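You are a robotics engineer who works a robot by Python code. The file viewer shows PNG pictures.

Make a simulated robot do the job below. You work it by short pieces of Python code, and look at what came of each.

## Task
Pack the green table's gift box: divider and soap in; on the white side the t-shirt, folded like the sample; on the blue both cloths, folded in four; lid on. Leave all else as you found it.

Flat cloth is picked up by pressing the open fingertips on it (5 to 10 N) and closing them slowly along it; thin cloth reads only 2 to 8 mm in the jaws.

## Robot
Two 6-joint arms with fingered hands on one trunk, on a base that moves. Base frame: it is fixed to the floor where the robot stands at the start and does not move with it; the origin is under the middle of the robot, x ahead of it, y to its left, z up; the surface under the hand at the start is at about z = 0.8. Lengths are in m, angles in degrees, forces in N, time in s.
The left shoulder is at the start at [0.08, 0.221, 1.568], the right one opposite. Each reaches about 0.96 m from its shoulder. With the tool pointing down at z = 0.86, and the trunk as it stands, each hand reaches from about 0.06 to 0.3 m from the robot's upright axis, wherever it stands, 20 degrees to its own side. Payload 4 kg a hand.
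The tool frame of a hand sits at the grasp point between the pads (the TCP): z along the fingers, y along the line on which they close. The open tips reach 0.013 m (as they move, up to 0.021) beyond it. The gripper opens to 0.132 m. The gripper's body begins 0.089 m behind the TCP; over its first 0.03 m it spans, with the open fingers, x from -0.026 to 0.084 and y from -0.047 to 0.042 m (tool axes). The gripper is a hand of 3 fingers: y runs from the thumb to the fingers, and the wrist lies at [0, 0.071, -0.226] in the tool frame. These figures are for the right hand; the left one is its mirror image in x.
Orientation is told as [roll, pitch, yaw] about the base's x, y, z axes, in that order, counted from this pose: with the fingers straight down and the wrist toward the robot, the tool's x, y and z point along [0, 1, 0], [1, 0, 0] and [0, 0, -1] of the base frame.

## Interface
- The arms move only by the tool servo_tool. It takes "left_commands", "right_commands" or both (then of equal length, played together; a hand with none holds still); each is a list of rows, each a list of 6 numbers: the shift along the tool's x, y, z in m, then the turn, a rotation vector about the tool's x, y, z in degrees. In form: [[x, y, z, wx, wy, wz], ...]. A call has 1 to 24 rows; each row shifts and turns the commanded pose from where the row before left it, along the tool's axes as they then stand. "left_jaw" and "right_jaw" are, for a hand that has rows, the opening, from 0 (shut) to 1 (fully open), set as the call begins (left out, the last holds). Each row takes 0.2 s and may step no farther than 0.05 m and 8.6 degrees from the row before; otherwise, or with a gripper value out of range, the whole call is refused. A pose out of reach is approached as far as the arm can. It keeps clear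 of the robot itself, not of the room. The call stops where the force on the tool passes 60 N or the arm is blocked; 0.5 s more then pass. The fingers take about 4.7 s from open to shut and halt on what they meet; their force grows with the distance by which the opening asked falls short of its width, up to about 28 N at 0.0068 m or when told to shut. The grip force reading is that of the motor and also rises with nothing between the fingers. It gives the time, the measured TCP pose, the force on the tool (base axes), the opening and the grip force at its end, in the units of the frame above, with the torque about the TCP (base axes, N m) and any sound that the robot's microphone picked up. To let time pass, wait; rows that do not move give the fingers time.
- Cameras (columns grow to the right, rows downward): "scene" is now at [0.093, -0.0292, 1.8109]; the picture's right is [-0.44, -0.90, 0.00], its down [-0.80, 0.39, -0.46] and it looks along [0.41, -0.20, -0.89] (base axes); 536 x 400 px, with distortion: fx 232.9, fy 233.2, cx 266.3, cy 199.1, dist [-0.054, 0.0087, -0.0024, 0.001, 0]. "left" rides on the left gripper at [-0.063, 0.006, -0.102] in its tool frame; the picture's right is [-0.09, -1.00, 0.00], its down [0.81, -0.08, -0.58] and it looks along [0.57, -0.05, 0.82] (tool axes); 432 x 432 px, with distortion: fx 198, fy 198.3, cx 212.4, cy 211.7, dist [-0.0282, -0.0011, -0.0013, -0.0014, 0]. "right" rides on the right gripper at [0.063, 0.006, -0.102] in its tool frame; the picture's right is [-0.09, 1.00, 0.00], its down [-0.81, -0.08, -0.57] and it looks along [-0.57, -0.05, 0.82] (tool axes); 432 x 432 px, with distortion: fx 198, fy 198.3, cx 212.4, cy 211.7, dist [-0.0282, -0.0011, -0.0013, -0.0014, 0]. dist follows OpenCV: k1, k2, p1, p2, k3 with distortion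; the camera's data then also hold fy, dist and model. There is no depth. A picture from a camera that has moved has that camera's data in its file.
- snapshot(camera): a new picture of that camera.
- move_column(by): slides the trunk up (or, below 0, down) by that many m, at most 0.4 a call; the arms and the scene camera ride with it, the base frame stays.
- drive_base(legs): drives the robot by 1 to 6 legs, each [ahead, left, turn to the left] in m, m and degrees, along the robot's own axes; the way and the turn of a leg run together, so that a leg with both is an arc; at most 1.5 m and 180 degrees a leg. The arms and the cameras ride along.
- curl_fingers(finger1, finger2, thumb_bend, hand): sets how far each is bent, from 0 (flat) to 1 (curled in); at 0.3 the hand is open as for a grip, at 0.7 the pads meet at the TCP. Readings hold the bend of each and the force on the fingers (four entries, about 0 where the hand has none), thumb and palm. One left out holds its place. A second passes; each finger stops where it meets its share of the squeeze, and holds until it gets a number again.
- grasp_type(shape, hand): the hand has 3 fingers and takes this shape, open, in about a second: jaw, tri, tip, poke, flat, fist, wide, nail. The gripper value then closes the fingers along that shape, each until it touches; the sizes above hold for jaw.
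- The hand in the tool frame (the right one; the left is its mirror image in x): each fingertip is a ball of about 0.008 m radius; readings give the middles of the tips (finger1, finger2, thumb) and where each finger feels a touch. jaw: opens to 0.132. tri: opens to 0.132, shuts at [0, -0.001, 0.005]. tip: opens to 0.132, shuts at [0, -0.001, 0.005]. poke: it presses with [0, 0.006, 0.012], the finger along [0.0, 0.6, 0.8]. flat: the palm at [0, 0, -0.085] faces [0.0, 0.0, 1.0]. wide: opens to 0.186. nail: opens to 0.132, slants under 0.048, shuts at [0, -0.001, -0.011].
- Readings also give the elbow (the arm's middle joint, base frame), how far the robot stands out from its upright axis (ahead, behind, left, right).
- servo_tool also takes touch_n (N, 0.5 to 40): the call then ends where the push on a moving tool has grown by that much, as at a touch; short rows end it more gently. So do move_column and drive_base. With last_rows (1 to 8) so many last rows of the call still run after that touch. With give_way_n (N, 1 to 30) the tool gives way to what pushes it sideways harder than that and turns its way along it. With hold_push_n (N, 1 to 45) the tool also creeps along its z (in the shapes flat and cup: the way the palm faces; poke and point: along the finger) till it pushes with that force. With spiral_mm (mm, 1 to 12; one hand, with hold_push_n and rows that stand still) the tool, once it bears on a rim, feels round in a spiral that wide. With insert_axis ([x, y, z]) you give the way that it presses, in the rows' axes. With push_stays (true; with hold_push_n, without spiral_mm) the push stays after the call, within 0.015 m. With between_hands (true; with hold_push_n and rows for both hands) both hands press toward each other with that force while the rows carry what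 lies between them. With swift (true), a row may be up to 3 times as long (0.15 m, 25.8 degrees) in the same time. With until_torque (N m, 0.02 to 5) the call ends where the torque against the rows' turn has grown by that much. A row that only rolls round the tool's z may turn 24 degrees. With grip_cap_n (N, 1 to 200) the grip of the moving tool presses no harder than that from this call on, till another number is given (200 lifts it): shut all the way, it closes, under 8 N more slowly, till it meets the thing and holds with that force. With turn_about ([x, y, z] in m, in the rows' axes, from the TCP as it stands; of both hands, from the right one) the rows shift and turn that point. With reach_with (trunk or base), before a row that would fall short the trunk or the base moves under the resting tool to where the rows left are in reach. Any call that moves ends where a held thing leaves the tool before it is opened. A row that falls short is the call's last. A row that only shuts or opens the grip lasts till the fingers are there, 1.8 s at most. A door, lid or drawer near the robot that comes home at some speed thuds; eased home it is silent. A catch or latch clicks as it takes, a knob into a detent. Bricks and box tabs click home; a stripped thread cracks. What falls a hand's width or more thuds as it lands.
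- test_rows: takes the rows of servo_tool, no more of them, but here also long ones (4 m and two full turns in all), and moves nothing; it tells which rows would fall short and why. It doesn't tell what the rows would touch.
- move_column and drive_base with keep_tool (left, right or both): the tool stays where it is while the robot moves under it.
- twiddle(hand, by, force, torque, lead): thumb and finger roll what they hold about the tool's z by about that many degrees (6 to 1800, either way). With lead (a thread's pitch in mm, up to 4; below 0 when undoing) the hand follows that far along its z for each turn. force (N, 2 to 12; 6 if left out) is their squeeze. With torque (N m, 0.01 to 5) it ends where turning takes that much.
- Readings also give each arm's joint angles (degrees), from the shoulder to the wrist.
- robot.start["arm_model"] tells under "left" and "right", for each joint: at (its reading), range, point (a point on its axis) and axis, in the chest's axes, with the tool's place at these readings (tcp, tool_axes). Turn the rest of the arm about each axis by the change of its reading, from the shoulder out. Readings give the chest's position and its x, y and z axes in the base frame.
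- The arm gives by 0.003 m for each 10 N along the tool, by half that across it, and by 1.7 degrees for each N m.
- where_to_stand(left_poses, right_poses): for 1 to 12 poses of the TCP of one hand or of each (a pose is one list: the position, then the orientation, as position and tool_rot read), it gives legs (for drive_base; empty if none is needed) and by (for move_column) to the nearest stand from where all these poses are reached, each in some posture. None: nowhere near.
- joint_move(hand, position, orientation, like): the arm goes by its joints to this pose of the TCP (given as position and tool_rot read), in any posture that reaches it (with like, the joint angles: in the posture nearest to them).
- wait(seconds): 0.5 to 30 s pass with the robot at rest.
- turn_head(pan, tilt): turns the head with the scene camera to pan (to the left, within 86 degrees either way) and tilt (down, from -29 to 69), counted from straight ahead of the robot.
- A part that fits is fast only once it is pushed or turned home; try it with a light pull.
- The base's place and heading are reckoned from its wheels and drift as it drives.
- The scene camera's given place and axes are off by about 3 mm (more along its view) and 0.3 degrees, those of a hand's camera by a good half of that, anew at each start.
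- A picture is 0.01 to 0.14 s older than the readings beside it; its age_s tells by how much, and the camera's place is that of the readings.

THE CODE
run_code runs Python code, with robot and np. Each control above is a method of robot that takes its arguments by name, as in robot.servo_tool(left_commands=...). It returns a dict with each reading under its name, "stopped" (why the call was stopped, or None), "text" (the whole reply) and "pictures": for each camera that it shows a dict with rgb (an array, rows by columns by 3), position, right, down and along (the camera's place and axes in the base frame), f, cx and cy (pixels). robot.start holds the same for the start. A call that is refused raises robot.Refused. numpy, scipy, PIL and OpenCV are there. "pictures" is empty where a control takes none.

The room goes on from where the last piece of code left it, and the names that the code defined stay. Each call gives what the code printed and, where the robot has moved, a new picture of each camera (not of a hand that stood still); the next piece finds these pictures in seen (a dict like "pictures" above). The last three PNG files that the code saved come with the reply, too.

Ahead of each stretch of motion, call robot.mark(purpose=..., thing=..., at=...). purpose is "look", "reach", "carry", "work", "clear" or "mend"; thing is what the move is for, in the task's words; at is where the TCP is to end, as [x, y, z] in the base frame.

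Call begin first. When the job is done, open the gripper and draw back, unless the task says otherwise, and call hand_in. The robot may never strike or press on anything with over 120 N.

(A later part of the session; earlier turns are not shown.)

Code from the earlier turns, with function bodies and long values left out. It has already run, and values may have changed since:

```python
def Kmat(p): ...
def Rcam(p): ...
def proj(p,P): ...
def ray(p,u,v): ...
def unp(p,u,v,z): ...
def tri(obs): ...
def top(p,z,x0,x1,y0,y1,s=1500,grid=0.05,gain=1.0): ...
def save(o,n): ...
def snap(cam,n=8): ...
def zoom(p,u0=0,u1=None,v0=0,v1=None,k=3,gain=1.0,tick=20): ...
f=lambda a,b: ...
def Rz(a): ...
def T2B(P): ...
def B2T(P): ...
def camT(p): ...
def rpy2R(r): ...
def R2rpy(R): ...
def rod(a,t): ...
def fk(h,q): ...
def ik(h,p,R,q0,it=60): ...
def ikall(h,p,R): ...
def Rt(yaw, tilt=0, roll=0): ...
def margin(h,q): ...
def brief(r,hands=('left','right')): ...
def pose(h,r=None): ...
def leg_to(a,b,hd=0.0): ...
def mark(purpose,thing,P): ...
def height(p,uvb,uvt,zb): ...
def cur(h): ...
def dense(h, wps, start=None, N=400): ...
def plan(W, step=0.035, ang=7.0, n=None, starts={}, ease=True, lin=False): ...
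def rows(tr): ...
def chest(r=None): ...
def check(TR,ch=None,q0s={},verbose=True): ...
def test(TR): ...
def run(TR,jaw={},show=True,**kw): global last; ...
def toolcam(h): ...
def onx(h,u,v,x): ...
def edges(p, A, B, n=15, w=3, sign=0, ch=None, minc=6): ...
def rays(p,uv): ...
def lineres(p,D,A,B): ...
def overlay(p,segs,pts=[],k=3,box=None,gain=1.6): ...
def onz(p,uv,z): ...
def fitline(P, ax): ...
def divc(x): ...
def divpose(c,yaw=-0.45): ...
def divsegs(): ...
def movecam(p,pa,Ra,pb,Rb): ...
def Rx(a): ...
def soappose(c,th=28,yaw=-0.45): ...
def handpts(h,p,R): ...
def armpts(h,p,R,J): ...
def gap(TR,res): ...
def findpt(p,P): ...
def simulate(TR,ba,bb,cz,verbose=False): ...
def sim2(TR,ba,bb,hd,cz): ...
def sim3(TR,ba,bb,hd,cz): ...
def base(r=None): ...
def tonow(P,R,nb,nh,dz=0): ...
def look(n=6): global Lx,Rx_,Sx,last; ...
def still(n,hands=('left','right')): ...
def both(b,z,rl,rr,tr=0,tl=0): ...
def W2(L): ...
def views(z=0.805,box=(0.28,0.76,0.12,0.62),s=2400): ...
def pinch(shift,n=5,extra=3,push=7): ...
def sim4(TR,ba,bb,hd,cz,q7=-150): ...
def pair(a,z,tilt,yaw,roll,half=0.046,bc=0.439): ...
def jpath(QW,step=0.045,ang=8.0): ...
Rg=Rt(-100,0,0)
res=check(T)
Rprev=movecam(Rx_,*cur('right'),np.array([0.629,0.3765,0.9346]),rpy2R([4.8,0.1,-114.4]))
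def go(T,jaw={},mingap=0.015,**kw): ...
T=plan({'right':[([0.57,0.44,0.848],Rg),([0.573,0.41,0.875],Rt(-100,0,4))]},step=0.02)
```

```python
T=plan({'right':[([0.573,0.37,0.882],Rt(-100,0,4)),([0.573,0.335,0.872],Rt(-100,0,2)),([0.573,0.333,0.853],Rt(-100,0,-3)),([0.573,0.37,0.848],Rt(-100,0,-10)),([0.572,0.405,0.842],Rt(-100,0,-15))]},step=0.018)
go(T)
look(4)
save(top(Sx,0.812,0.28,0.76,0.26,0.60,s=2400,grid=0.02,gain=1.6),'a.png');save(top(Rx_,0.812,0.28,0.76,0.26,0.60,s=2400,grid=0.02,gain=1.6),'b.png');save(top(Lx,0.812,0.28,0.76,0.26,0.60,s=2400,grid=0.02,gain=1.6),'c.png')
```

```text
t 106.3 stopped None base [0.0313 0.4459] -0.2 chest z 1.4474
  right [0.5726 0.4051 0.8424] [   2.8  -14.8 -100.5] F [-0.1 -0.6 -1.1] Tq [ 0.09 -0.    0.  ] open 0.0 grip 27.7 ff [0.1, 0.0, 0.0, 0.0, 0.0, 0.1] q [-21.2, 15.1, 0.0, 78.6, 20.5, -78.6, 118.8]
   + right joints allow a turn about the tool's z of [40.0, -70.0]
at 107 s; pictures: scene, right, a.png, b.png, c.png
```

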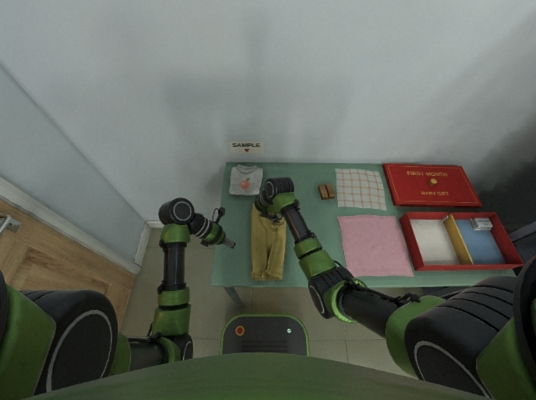

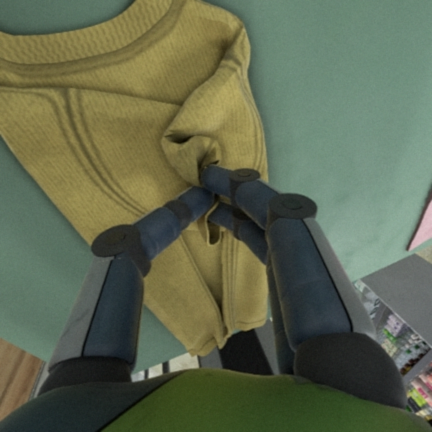

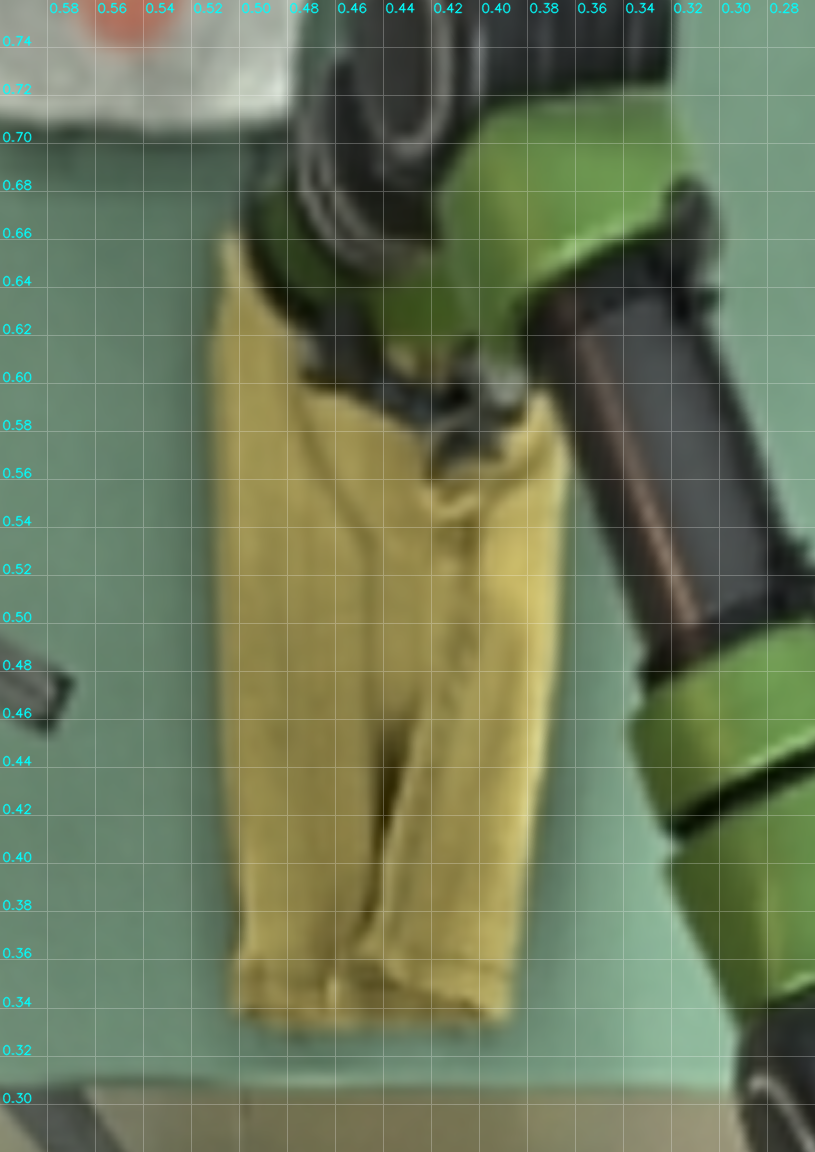

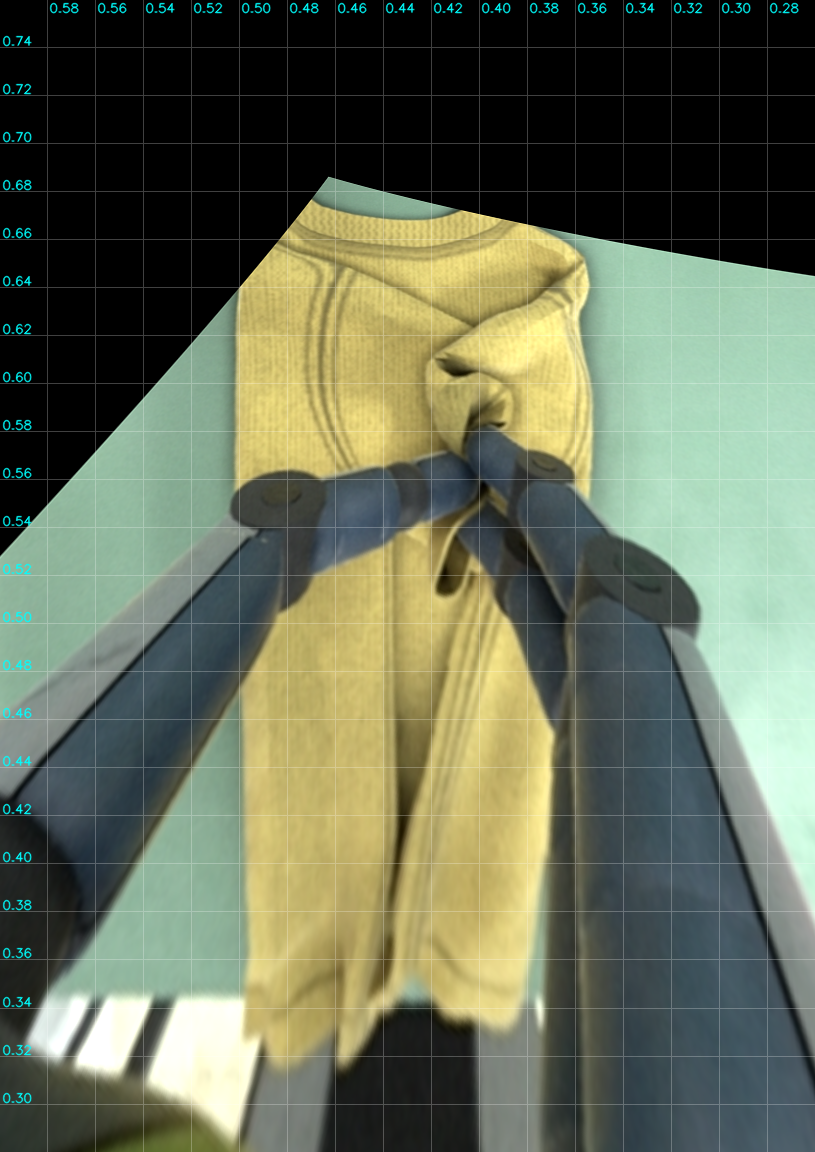

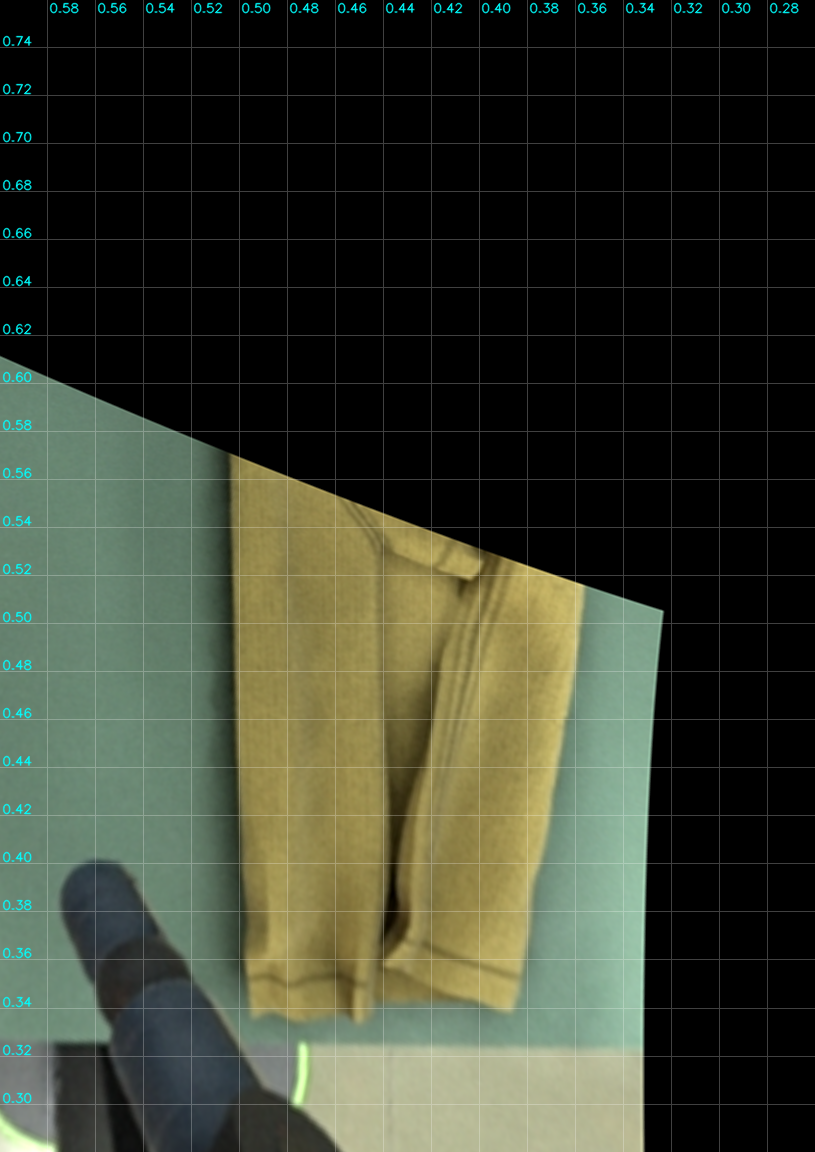

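```python
go(plan({'right':[([0.573,0.411,0.833],Rt(-100,0,-9))]},n=2),show=False)
mark('work','t-shirt',[0.575,0.49,0.835])
T=plan({'right':[([0.574,0.428,0.8335],Rt(-97,0,4)),([0.576,0.455,0.8345],Rt(-95,0,8)),([0.578,0.49,0.835],Rt(-95,0,8)),([0.582,0.505,0.855],Rt(-95,0,6)),([0.59,0.47,0.91],Rt(-90,5,2))]},step=0.0085,ang=3.5,ease=False)
T={'right':T['right'][:13]+T['right'][13::3]+[T['right'][-1]]}
go(T,jaw={'right':0.22})
look(4)
save(top(Sx,0.812,0.28,0.76,0.26,0.60,s=2400,grid=0.02,gain=1.6),'a.png');save(top(Rx_,0.812,0.28,0.76,0.26,0.60,s=2400,grid=0.02,gain=1.6),'b.png');save(zoom(Rx_,k=3,gain=1.6),'c.png')
```

```text
t 114.3 stopped None base [0.0313 0.4459] -0.2 chest z 1.4474
  right [0.5894 0.47   0.9096] [  4.8   2.2 -89.5] F [-1.1  0.4 -1.2] Tq [-0.02 -0.17 -0.04] open 0.0308 grip 0.0 ff [0.0, 0.0, 0.0, 0.1, 0.0, 0.0] q [-20.1, 16.7, 0.0, 85.3, 38.1, -82.7, 109.3]
   + right joints allow a turn about the tool's z of [50.0, -60.0]
at 114 s; pictures: scene, right, a.png, b.png, c.png
```

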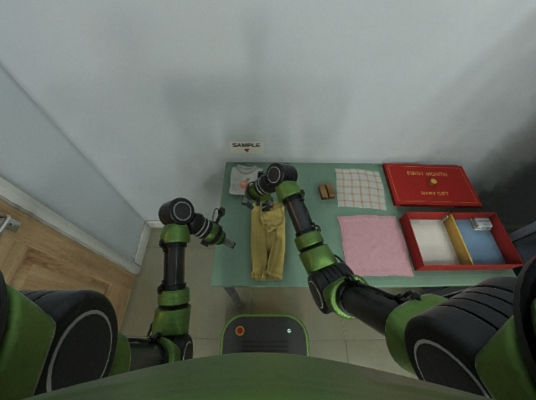

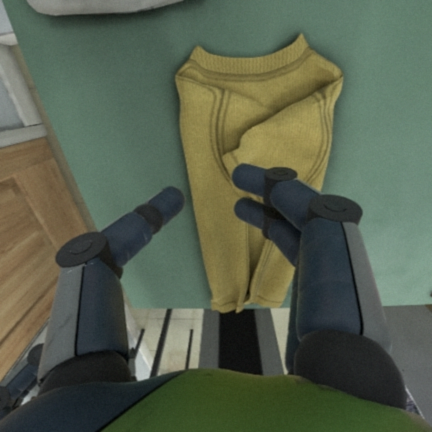

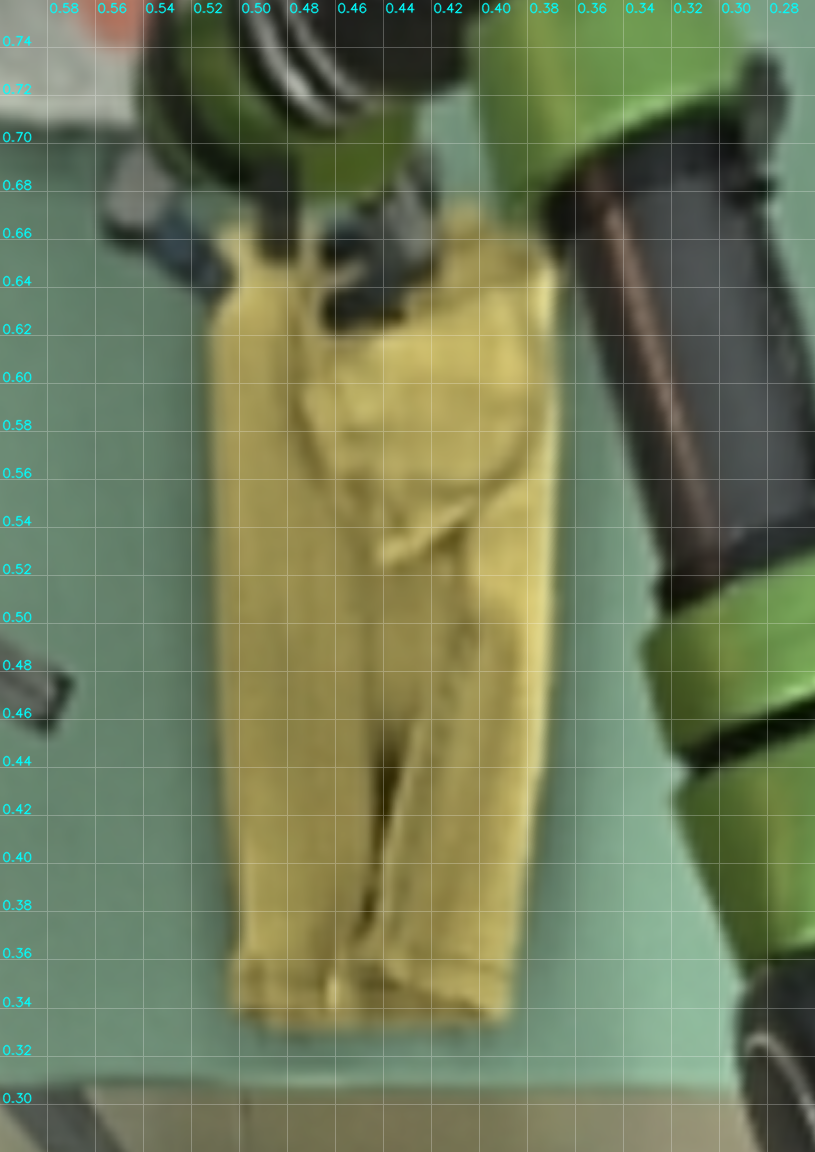

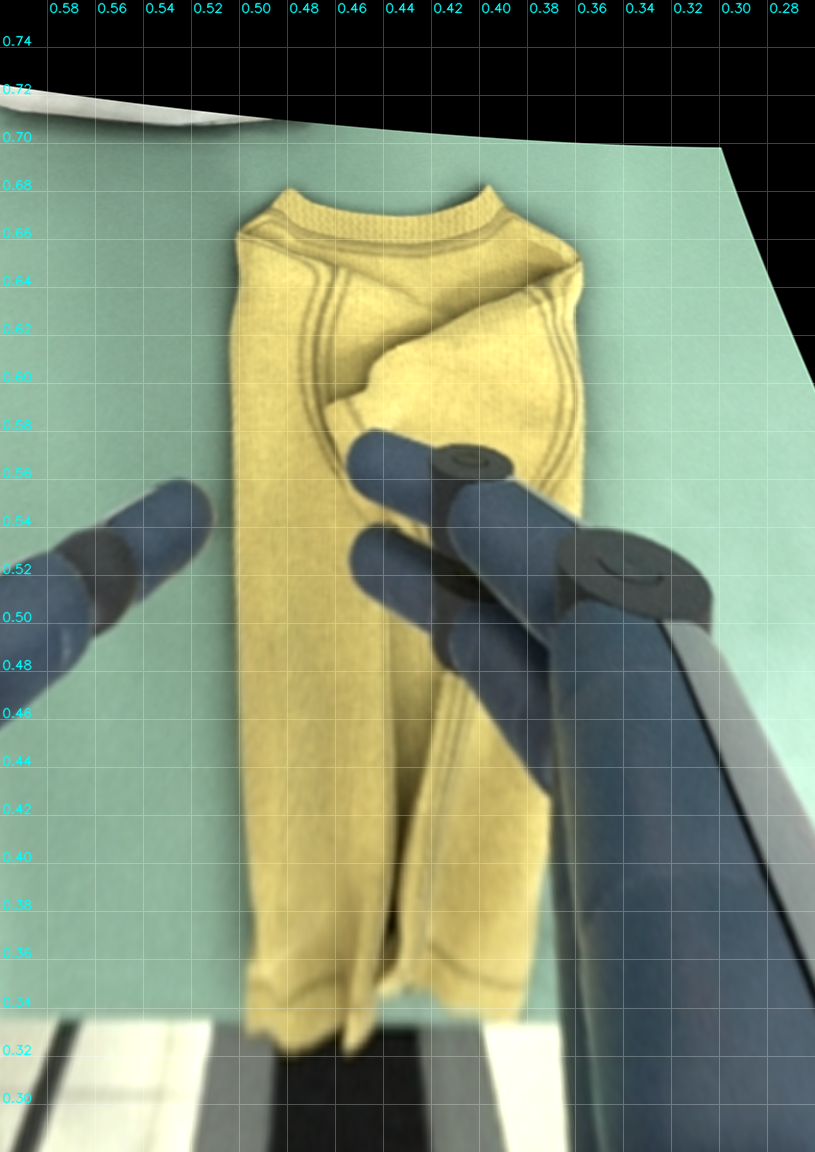

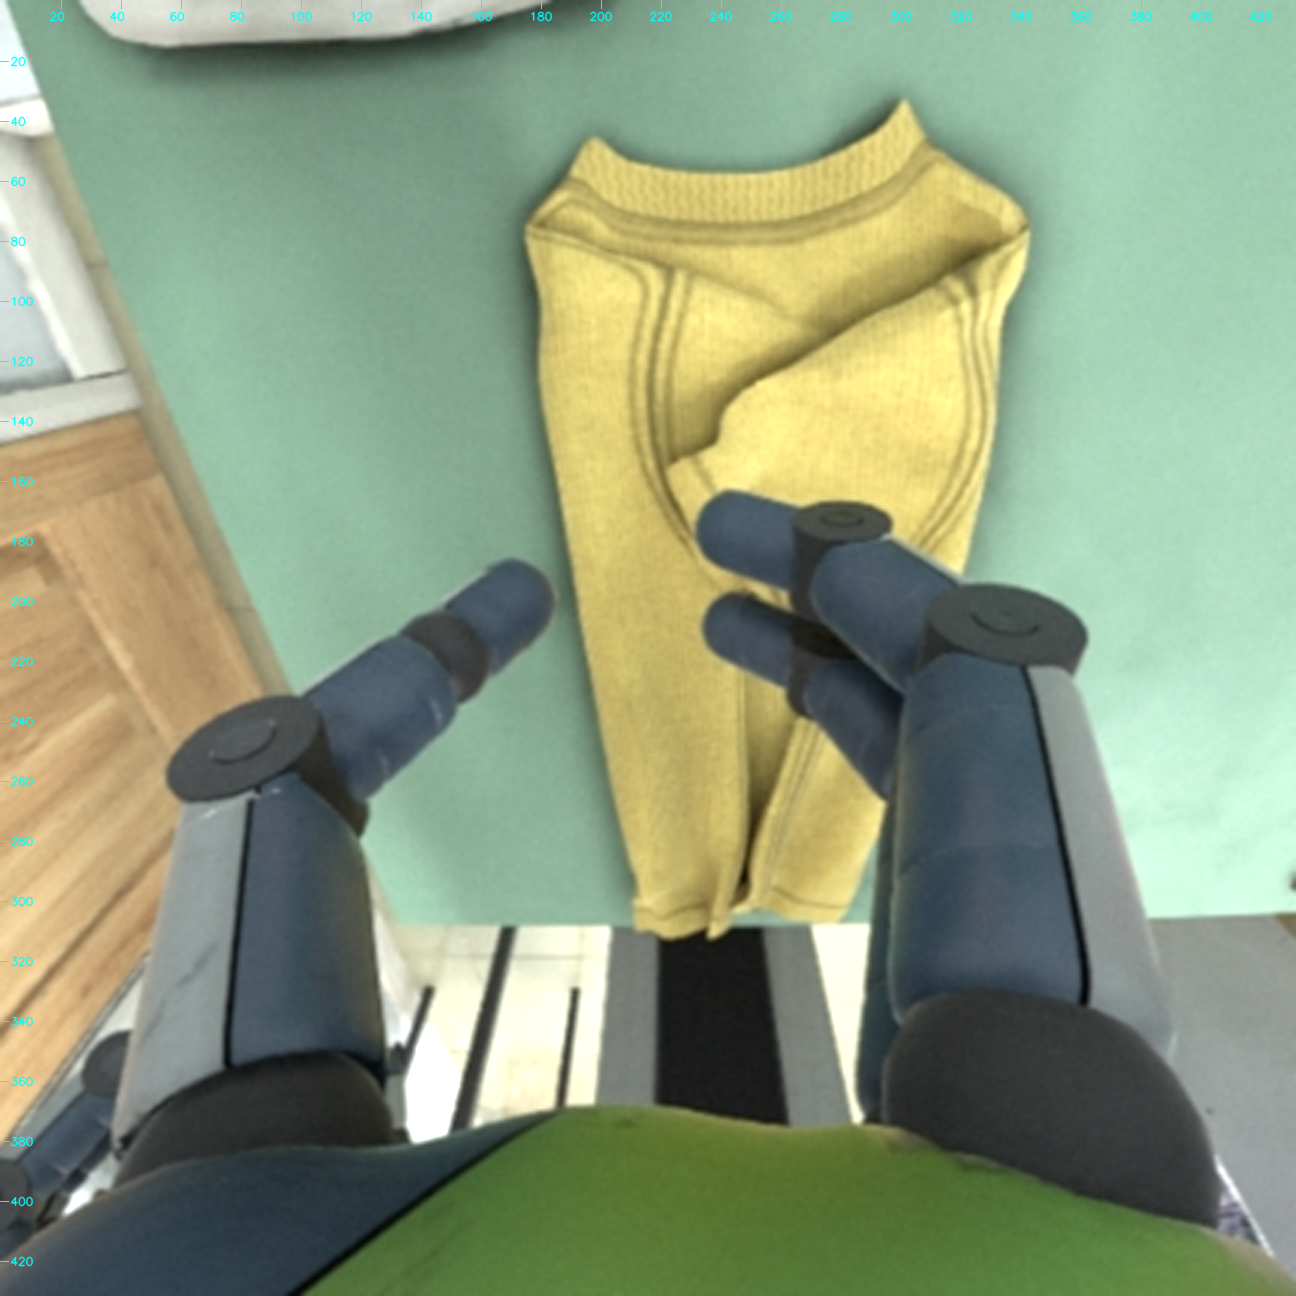

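```python
cp,cR=chest()
pre=pair(0.378,0.89,0,180,10,half=0.048,bc=0.4405)
qt={h:ik(h,cR.T@(w[0]-cp),cR.T@w[1],[-30,-10,120,-20,-70,-140])[0] for h,w in zip(('left','right'),pre)}
T=jpath({'left':[[4,-4,112,20,-95,5],[-6,-11,116,-8,-76,-70],qt['left']],'right':[[0,8,100,15,-85,30],[-6,-10,115,-8,-76,-65],qt['right']]},ang=8.2)
res=check(T);print(gap(T,res).min())
for h in T:
    P=np.array([p for p,R in T[h]]);print(h,P.min(0),P.max(0),min((handpts(h,p,R)[0][:,2]-handpts(h,p,R)[1]).min() for p,R in T[h]))
mark('reach','t-shirt',[0.3685,0.40,0.817])
go(T,jaw={'left':0.235,'right':0.235})
look(4)
box=(0.28,0.72,0.30,0.58)
save(top(Sx,0.812,*box,s=2400,grid=0.02,gain=1.6),'a.png');save(top(Rx_,0.812,*box,s=2400,grid=0.02,gain=1.6),'b.png');save(top(Lx,0.812,*box,s=2400,grid=0.02,gain=1.6),'c.png')
```

```text
left n 38 min margin 1 max dq 7 max err 0.0000 qend [ -35.  -22.  122.  -17.  -63. -138.] wrist [0.307 0.528 1.112] elbow [0.028 0.727 1.084]
right n 38 min margin 24 max dq 8 max err 0.0000 qend [ -33.  -22.  123.  -15.  -62. -141.] wrist [0.307 0.353 1.112] elbow [0.019 0.167 1.087]
0.036
left [0.3781 0.4885 0.89  ] [0.6081 0.6295 0.9668] 0.8599729516646877
right [0.3781 0.2336 0.89  ] [0.6983 0.47   0.9847] 0.8599791553748557
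t 124.0 stopped None base [0.0313 0.4459] -0.2 chest z 1.4474
  left [0.3776 0.4884 0.8908] [  9.9   0.1 179.7] F [ 0.8  0.2 -0.6] Tq [-0.06  0.08 -0.05] open 0.0304 grip 0.0 ff [0.1, 0.0, 0.1, 0.0, 0.0, 0.0] q [-35.5, -22.0, 0.0, 123.0, -17.3, -63.4, -138.5]
  right [0.3788 0.3933 0.8896] [-10.2   0.2 179.9] F [-0.4 -1.  -0.6] Tq [ 0.17 -0.09  0.01] open 0.0324 grip 0.0 ff [0.1, 0.1, 0.0, 0.0, 0.0, 0.0] q [-33.7, -22.7, 0.0, 123.1, -16.0, -62.2, -140.1]
   + left joints allow a turn about the tool's z of [20.0, -70.0]
   + right joints allow a turn about the tool's z of [80.0, -20.0]
at 124 s; pictures: scene, right, left, a.png, b.png, c.png
```

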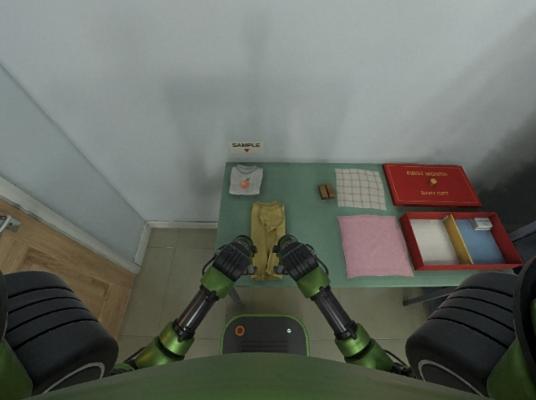

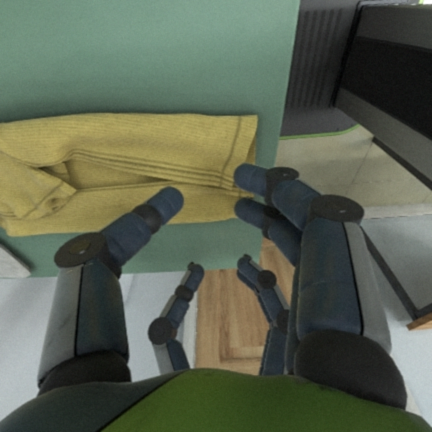

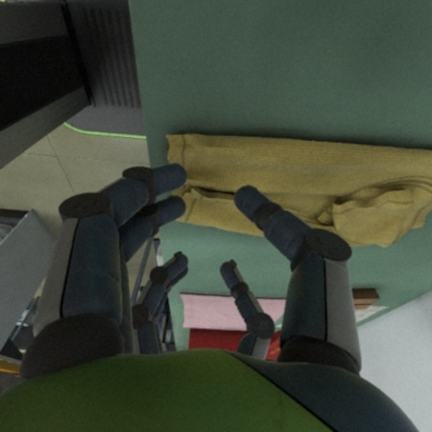

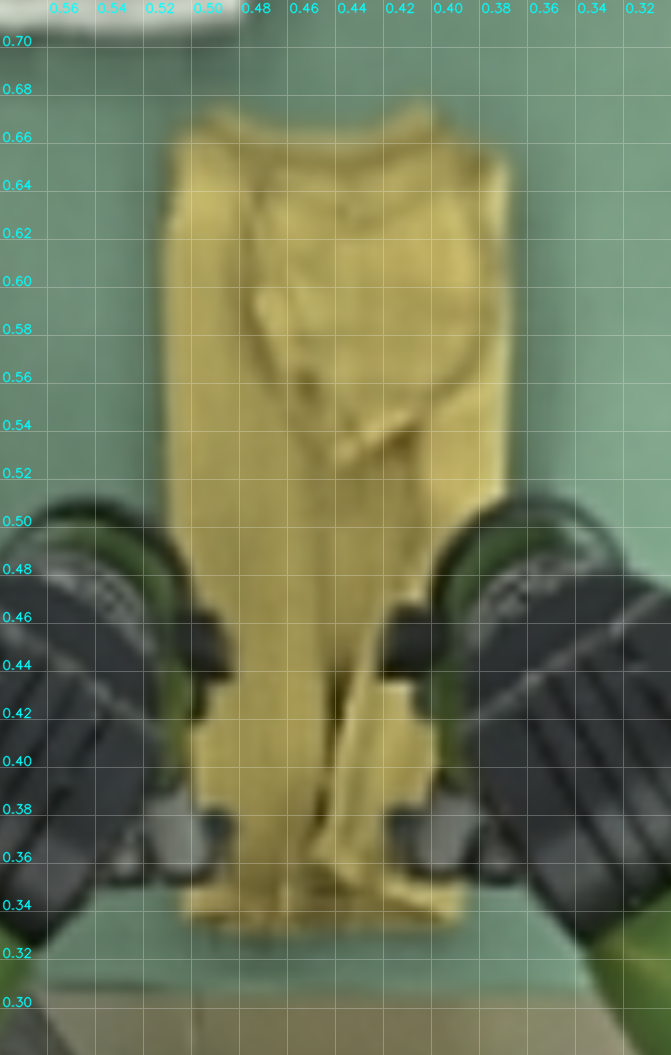

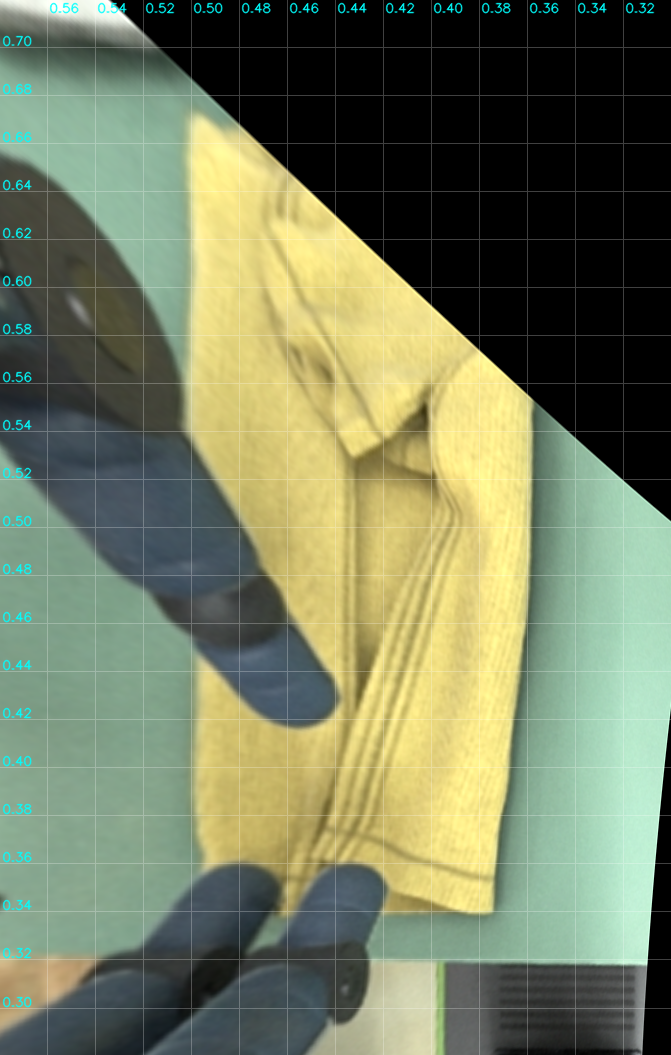

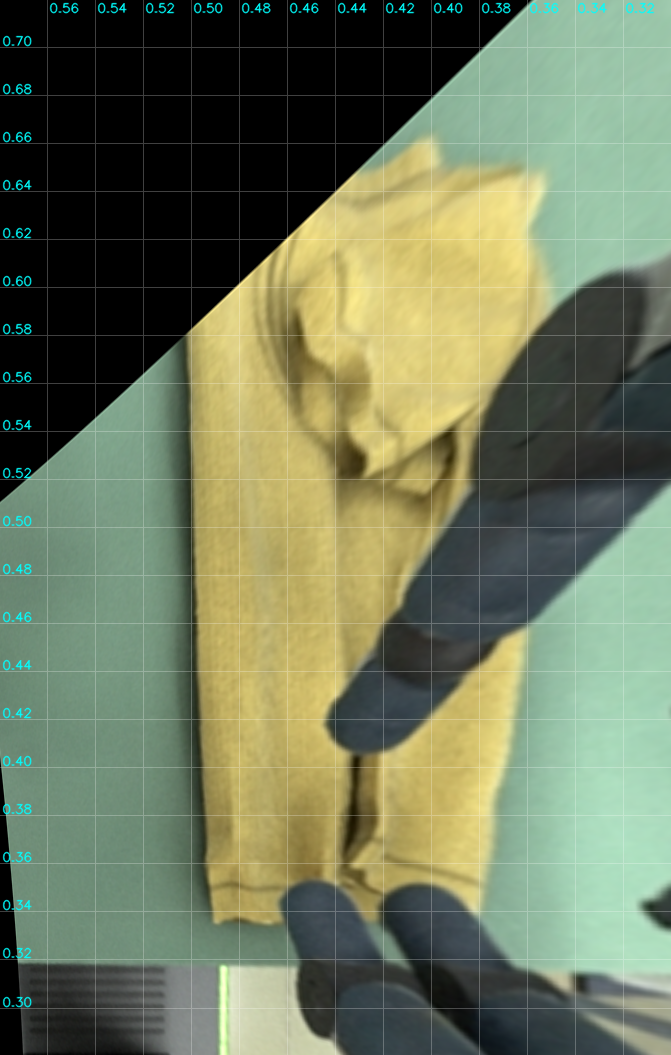

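```python
T=plan(W2([pair(0.372,0.85,0,180,10,half=0.041,bc=0.4345),pair(0.371,0.823,0,180,10,half=0.040,bc=0.4345)]),step=0.022)
go(T,mingap=0.01,show=False)
run(still(5),hold_push_n=7)
look(3);save(zoom(Rx_,60,380,60,330,k=3,gain=1.7),'a.png')
mark('work','t-shirt',[0.617,0.392,0.84])
pinch({'left':[0.012,0,0],'right':[0.012,0,0]})
look(3);save(zoom(Rx_,60,380,60,330,k=3,gain=1.7),'b.png');save(zoom(Lx,60,380,60,330,k=3,gain=1.7),'c.png')
```

```text
t 127.3 stopped None base [0.0312 0.4458] -0.2 chest z 1.4475
  left [0.3698 0.4729 0.8182] [  10.2    0.  -179.9] F [0.  1.4 6.9] Tq [ 0.03  0.09 -0.03] open 0.0308 grip 0.0 ff [0.0, 0.0, 0.1, 0.0, 0.0, 0.0] q [-39.3, -21.2, 0.0, 110.2, -22.3, -53.5, -129.0]
  right [0.3705 0.3948 0.8185] [ -9.7   0.2 179.9] F [ 0.4 -2.4  6.8] Tq [0.15 0.18 0.06] open 0.0304 grip 0.2 ff [0.0, 0.0, 0.0, 0.0, 0.0, 0.0] q [-35.4, -22.9, 0.0, 111.5, -20.0, -51.7, -133.9]
   + left_mean force [0.7, 0.98, 4.11]
   + right_mean force [-0.45, -1.36, 3.26]
   + left joints allow a turn about the tool's z of [20.0, -90.0]
   + right joints allow a turn about the tool's z of [100.0, -20.0]
t 129.5 stopped None base [0.0313 0.4459] -0.2 chest z 1.4474
  left [0.3826 0.4721 0.8182] [  10.4    0.1 -179.9] F [-0.  -0.7  5.6] Tq [-0.04 -0.04  0.01] open 0.0 grip 28.2 ff [0.0, 0.0, 0.0, 0.1, 0.1, 0.1] q [-37.6, -19.7, 0.0, 109.1, -21.0, -53.0, -131.1]
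  right [0.3827 0.3959 0.8182] [ -9.8   0.1 179.9] F [-1.9  0.5  5.9] Tq [ 0.08 -0.11 -0.01] open 0.0 grip 27.9 ff [0.1, 0.0, 0.0, 0.1, 0.0, 0.0] q [-33.8, -21.4, 0.0, 110.4, -18.6, -51.5, -135.9]
   + left_mean force [-0.75, 0.29, 7.03]
   + right_mean force [-1.63, 0.74, 6.78]
   + left joints allow a turn about the tool's z of [20.0, -90.0]
   + right joints allow a turn about the tool's z of [100.0, -20.0]
at 130 s; pictures: scene, right, left, a.png, b.png, c.png
```

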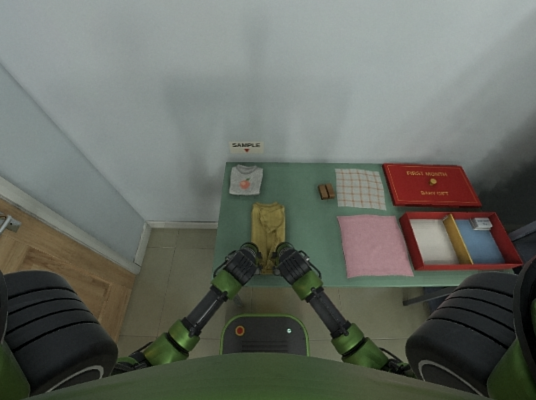

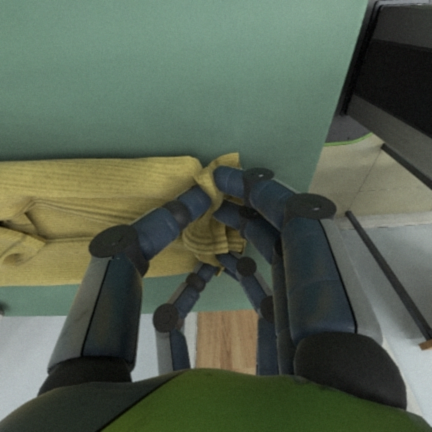

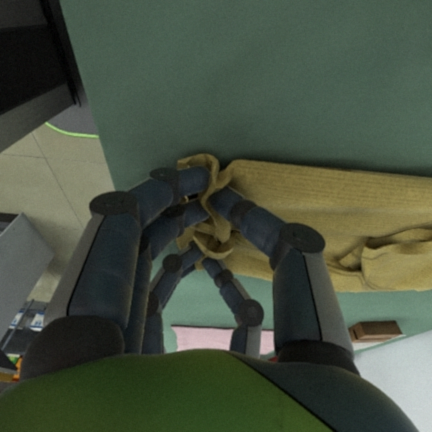

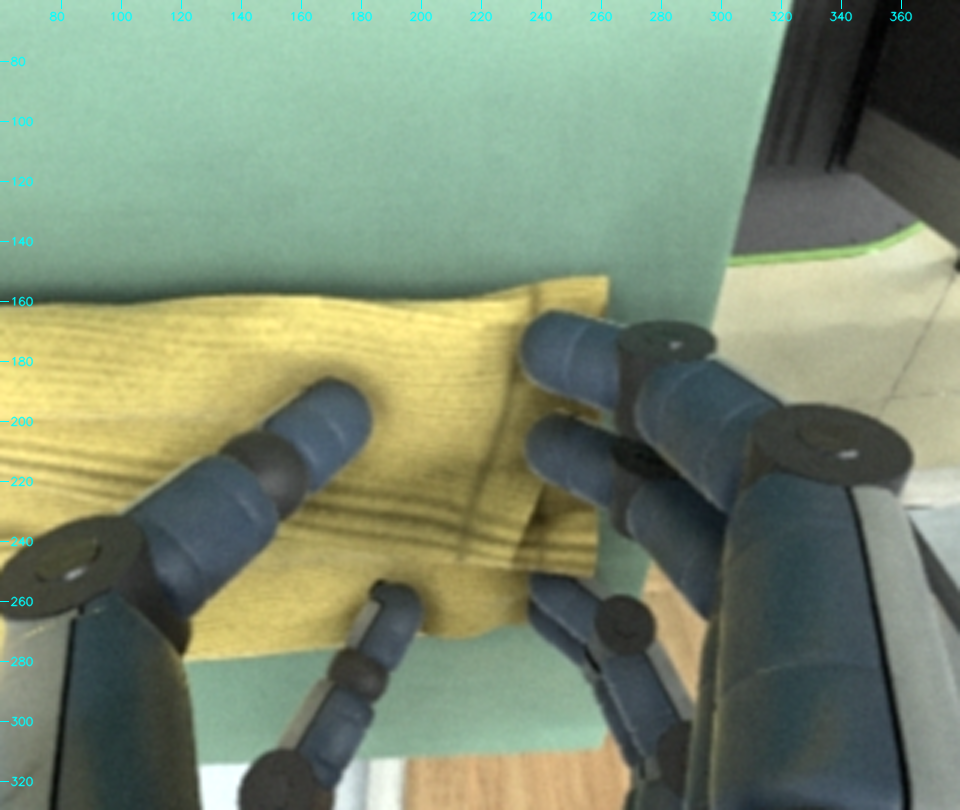

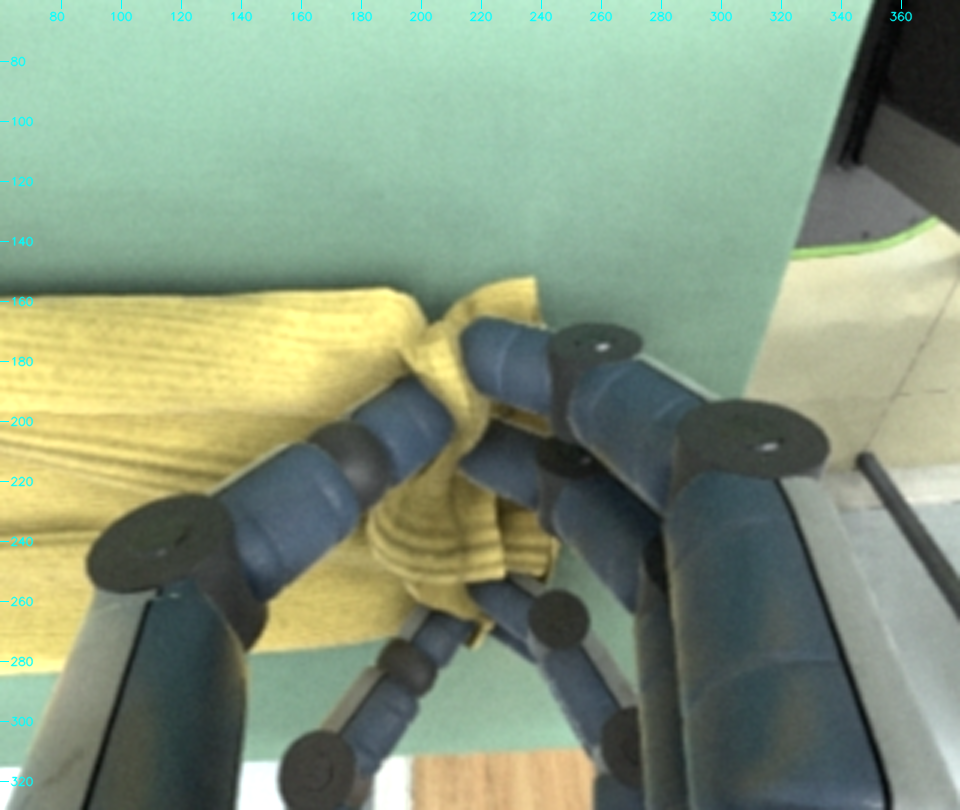

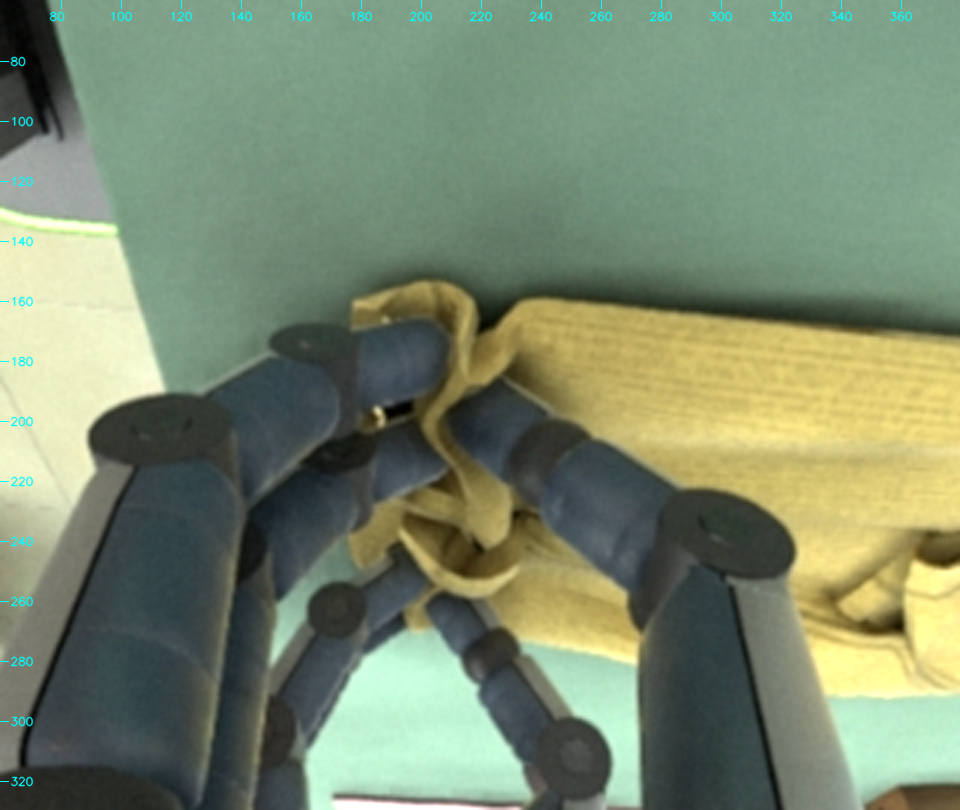

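```python
L=[]
for th in (20,45,70,95,120,143):
    t=np.radians(th);L.append(pair(0.50-0.118*np.cos(t),0.818+0.103*np.sin(t)+0.004*th/180,-20*th/150,180,10,half=0.039,bc=0.434-0.003*th/180))
T=plan(W2(L),step=0.022)
go(T,mingap=0.008)
look(4)
box=(0.40,0.74,0.30,0.58)
save(top(Sx,0.812,*box,s=3000,grid=0.02,gain=1.6),'a.png');save(top(Rx_,0.812,*box,s=3000,grid=0.02,gain=1.6),'b.png');save(top(Lx,0.812,*box,s=3000,grid=0.02,gain=1.6),'c.png')
```

```text
t 133.5 stopped None base [0.0313 0.4459] -0.2 chest z 1.4474
  left [0.5942 0.4707 0.8792] [ 10.  -19.2 180. ] F [ 0.4 -0.5  0. ] Tq [-0.1   0.03  0.01] open 0.0 grip 27.9 ff [0.0, 0.0, 0.0, 0.0, 0.0, 0.1] q [-17.7, 20.2, 0.0, 77.0, 0.9, -74.6, -157.2]
  right [0.5944 0.3923 0.8807] [ -10.2  -19.2 -179.8] F [-1.   0.2  1.1] Tq [ 0.11 -0.12 -0.04] open 0.0 grip 28.0 ff [0.0, 0.0, 0.0, 0.1, 0.1, 0.1] q [-14.9, 19.1, 0.0, 78.8, 2.4, -75.3, -160.5]
   + left joints allow a turn about the tool's z of [10.0, -110.0]
   + right joints allow a turn about the tool's z of [120.0, -10.0]
at 134 s; pictures: scene, right, left, a.png, b.png, c.png
```

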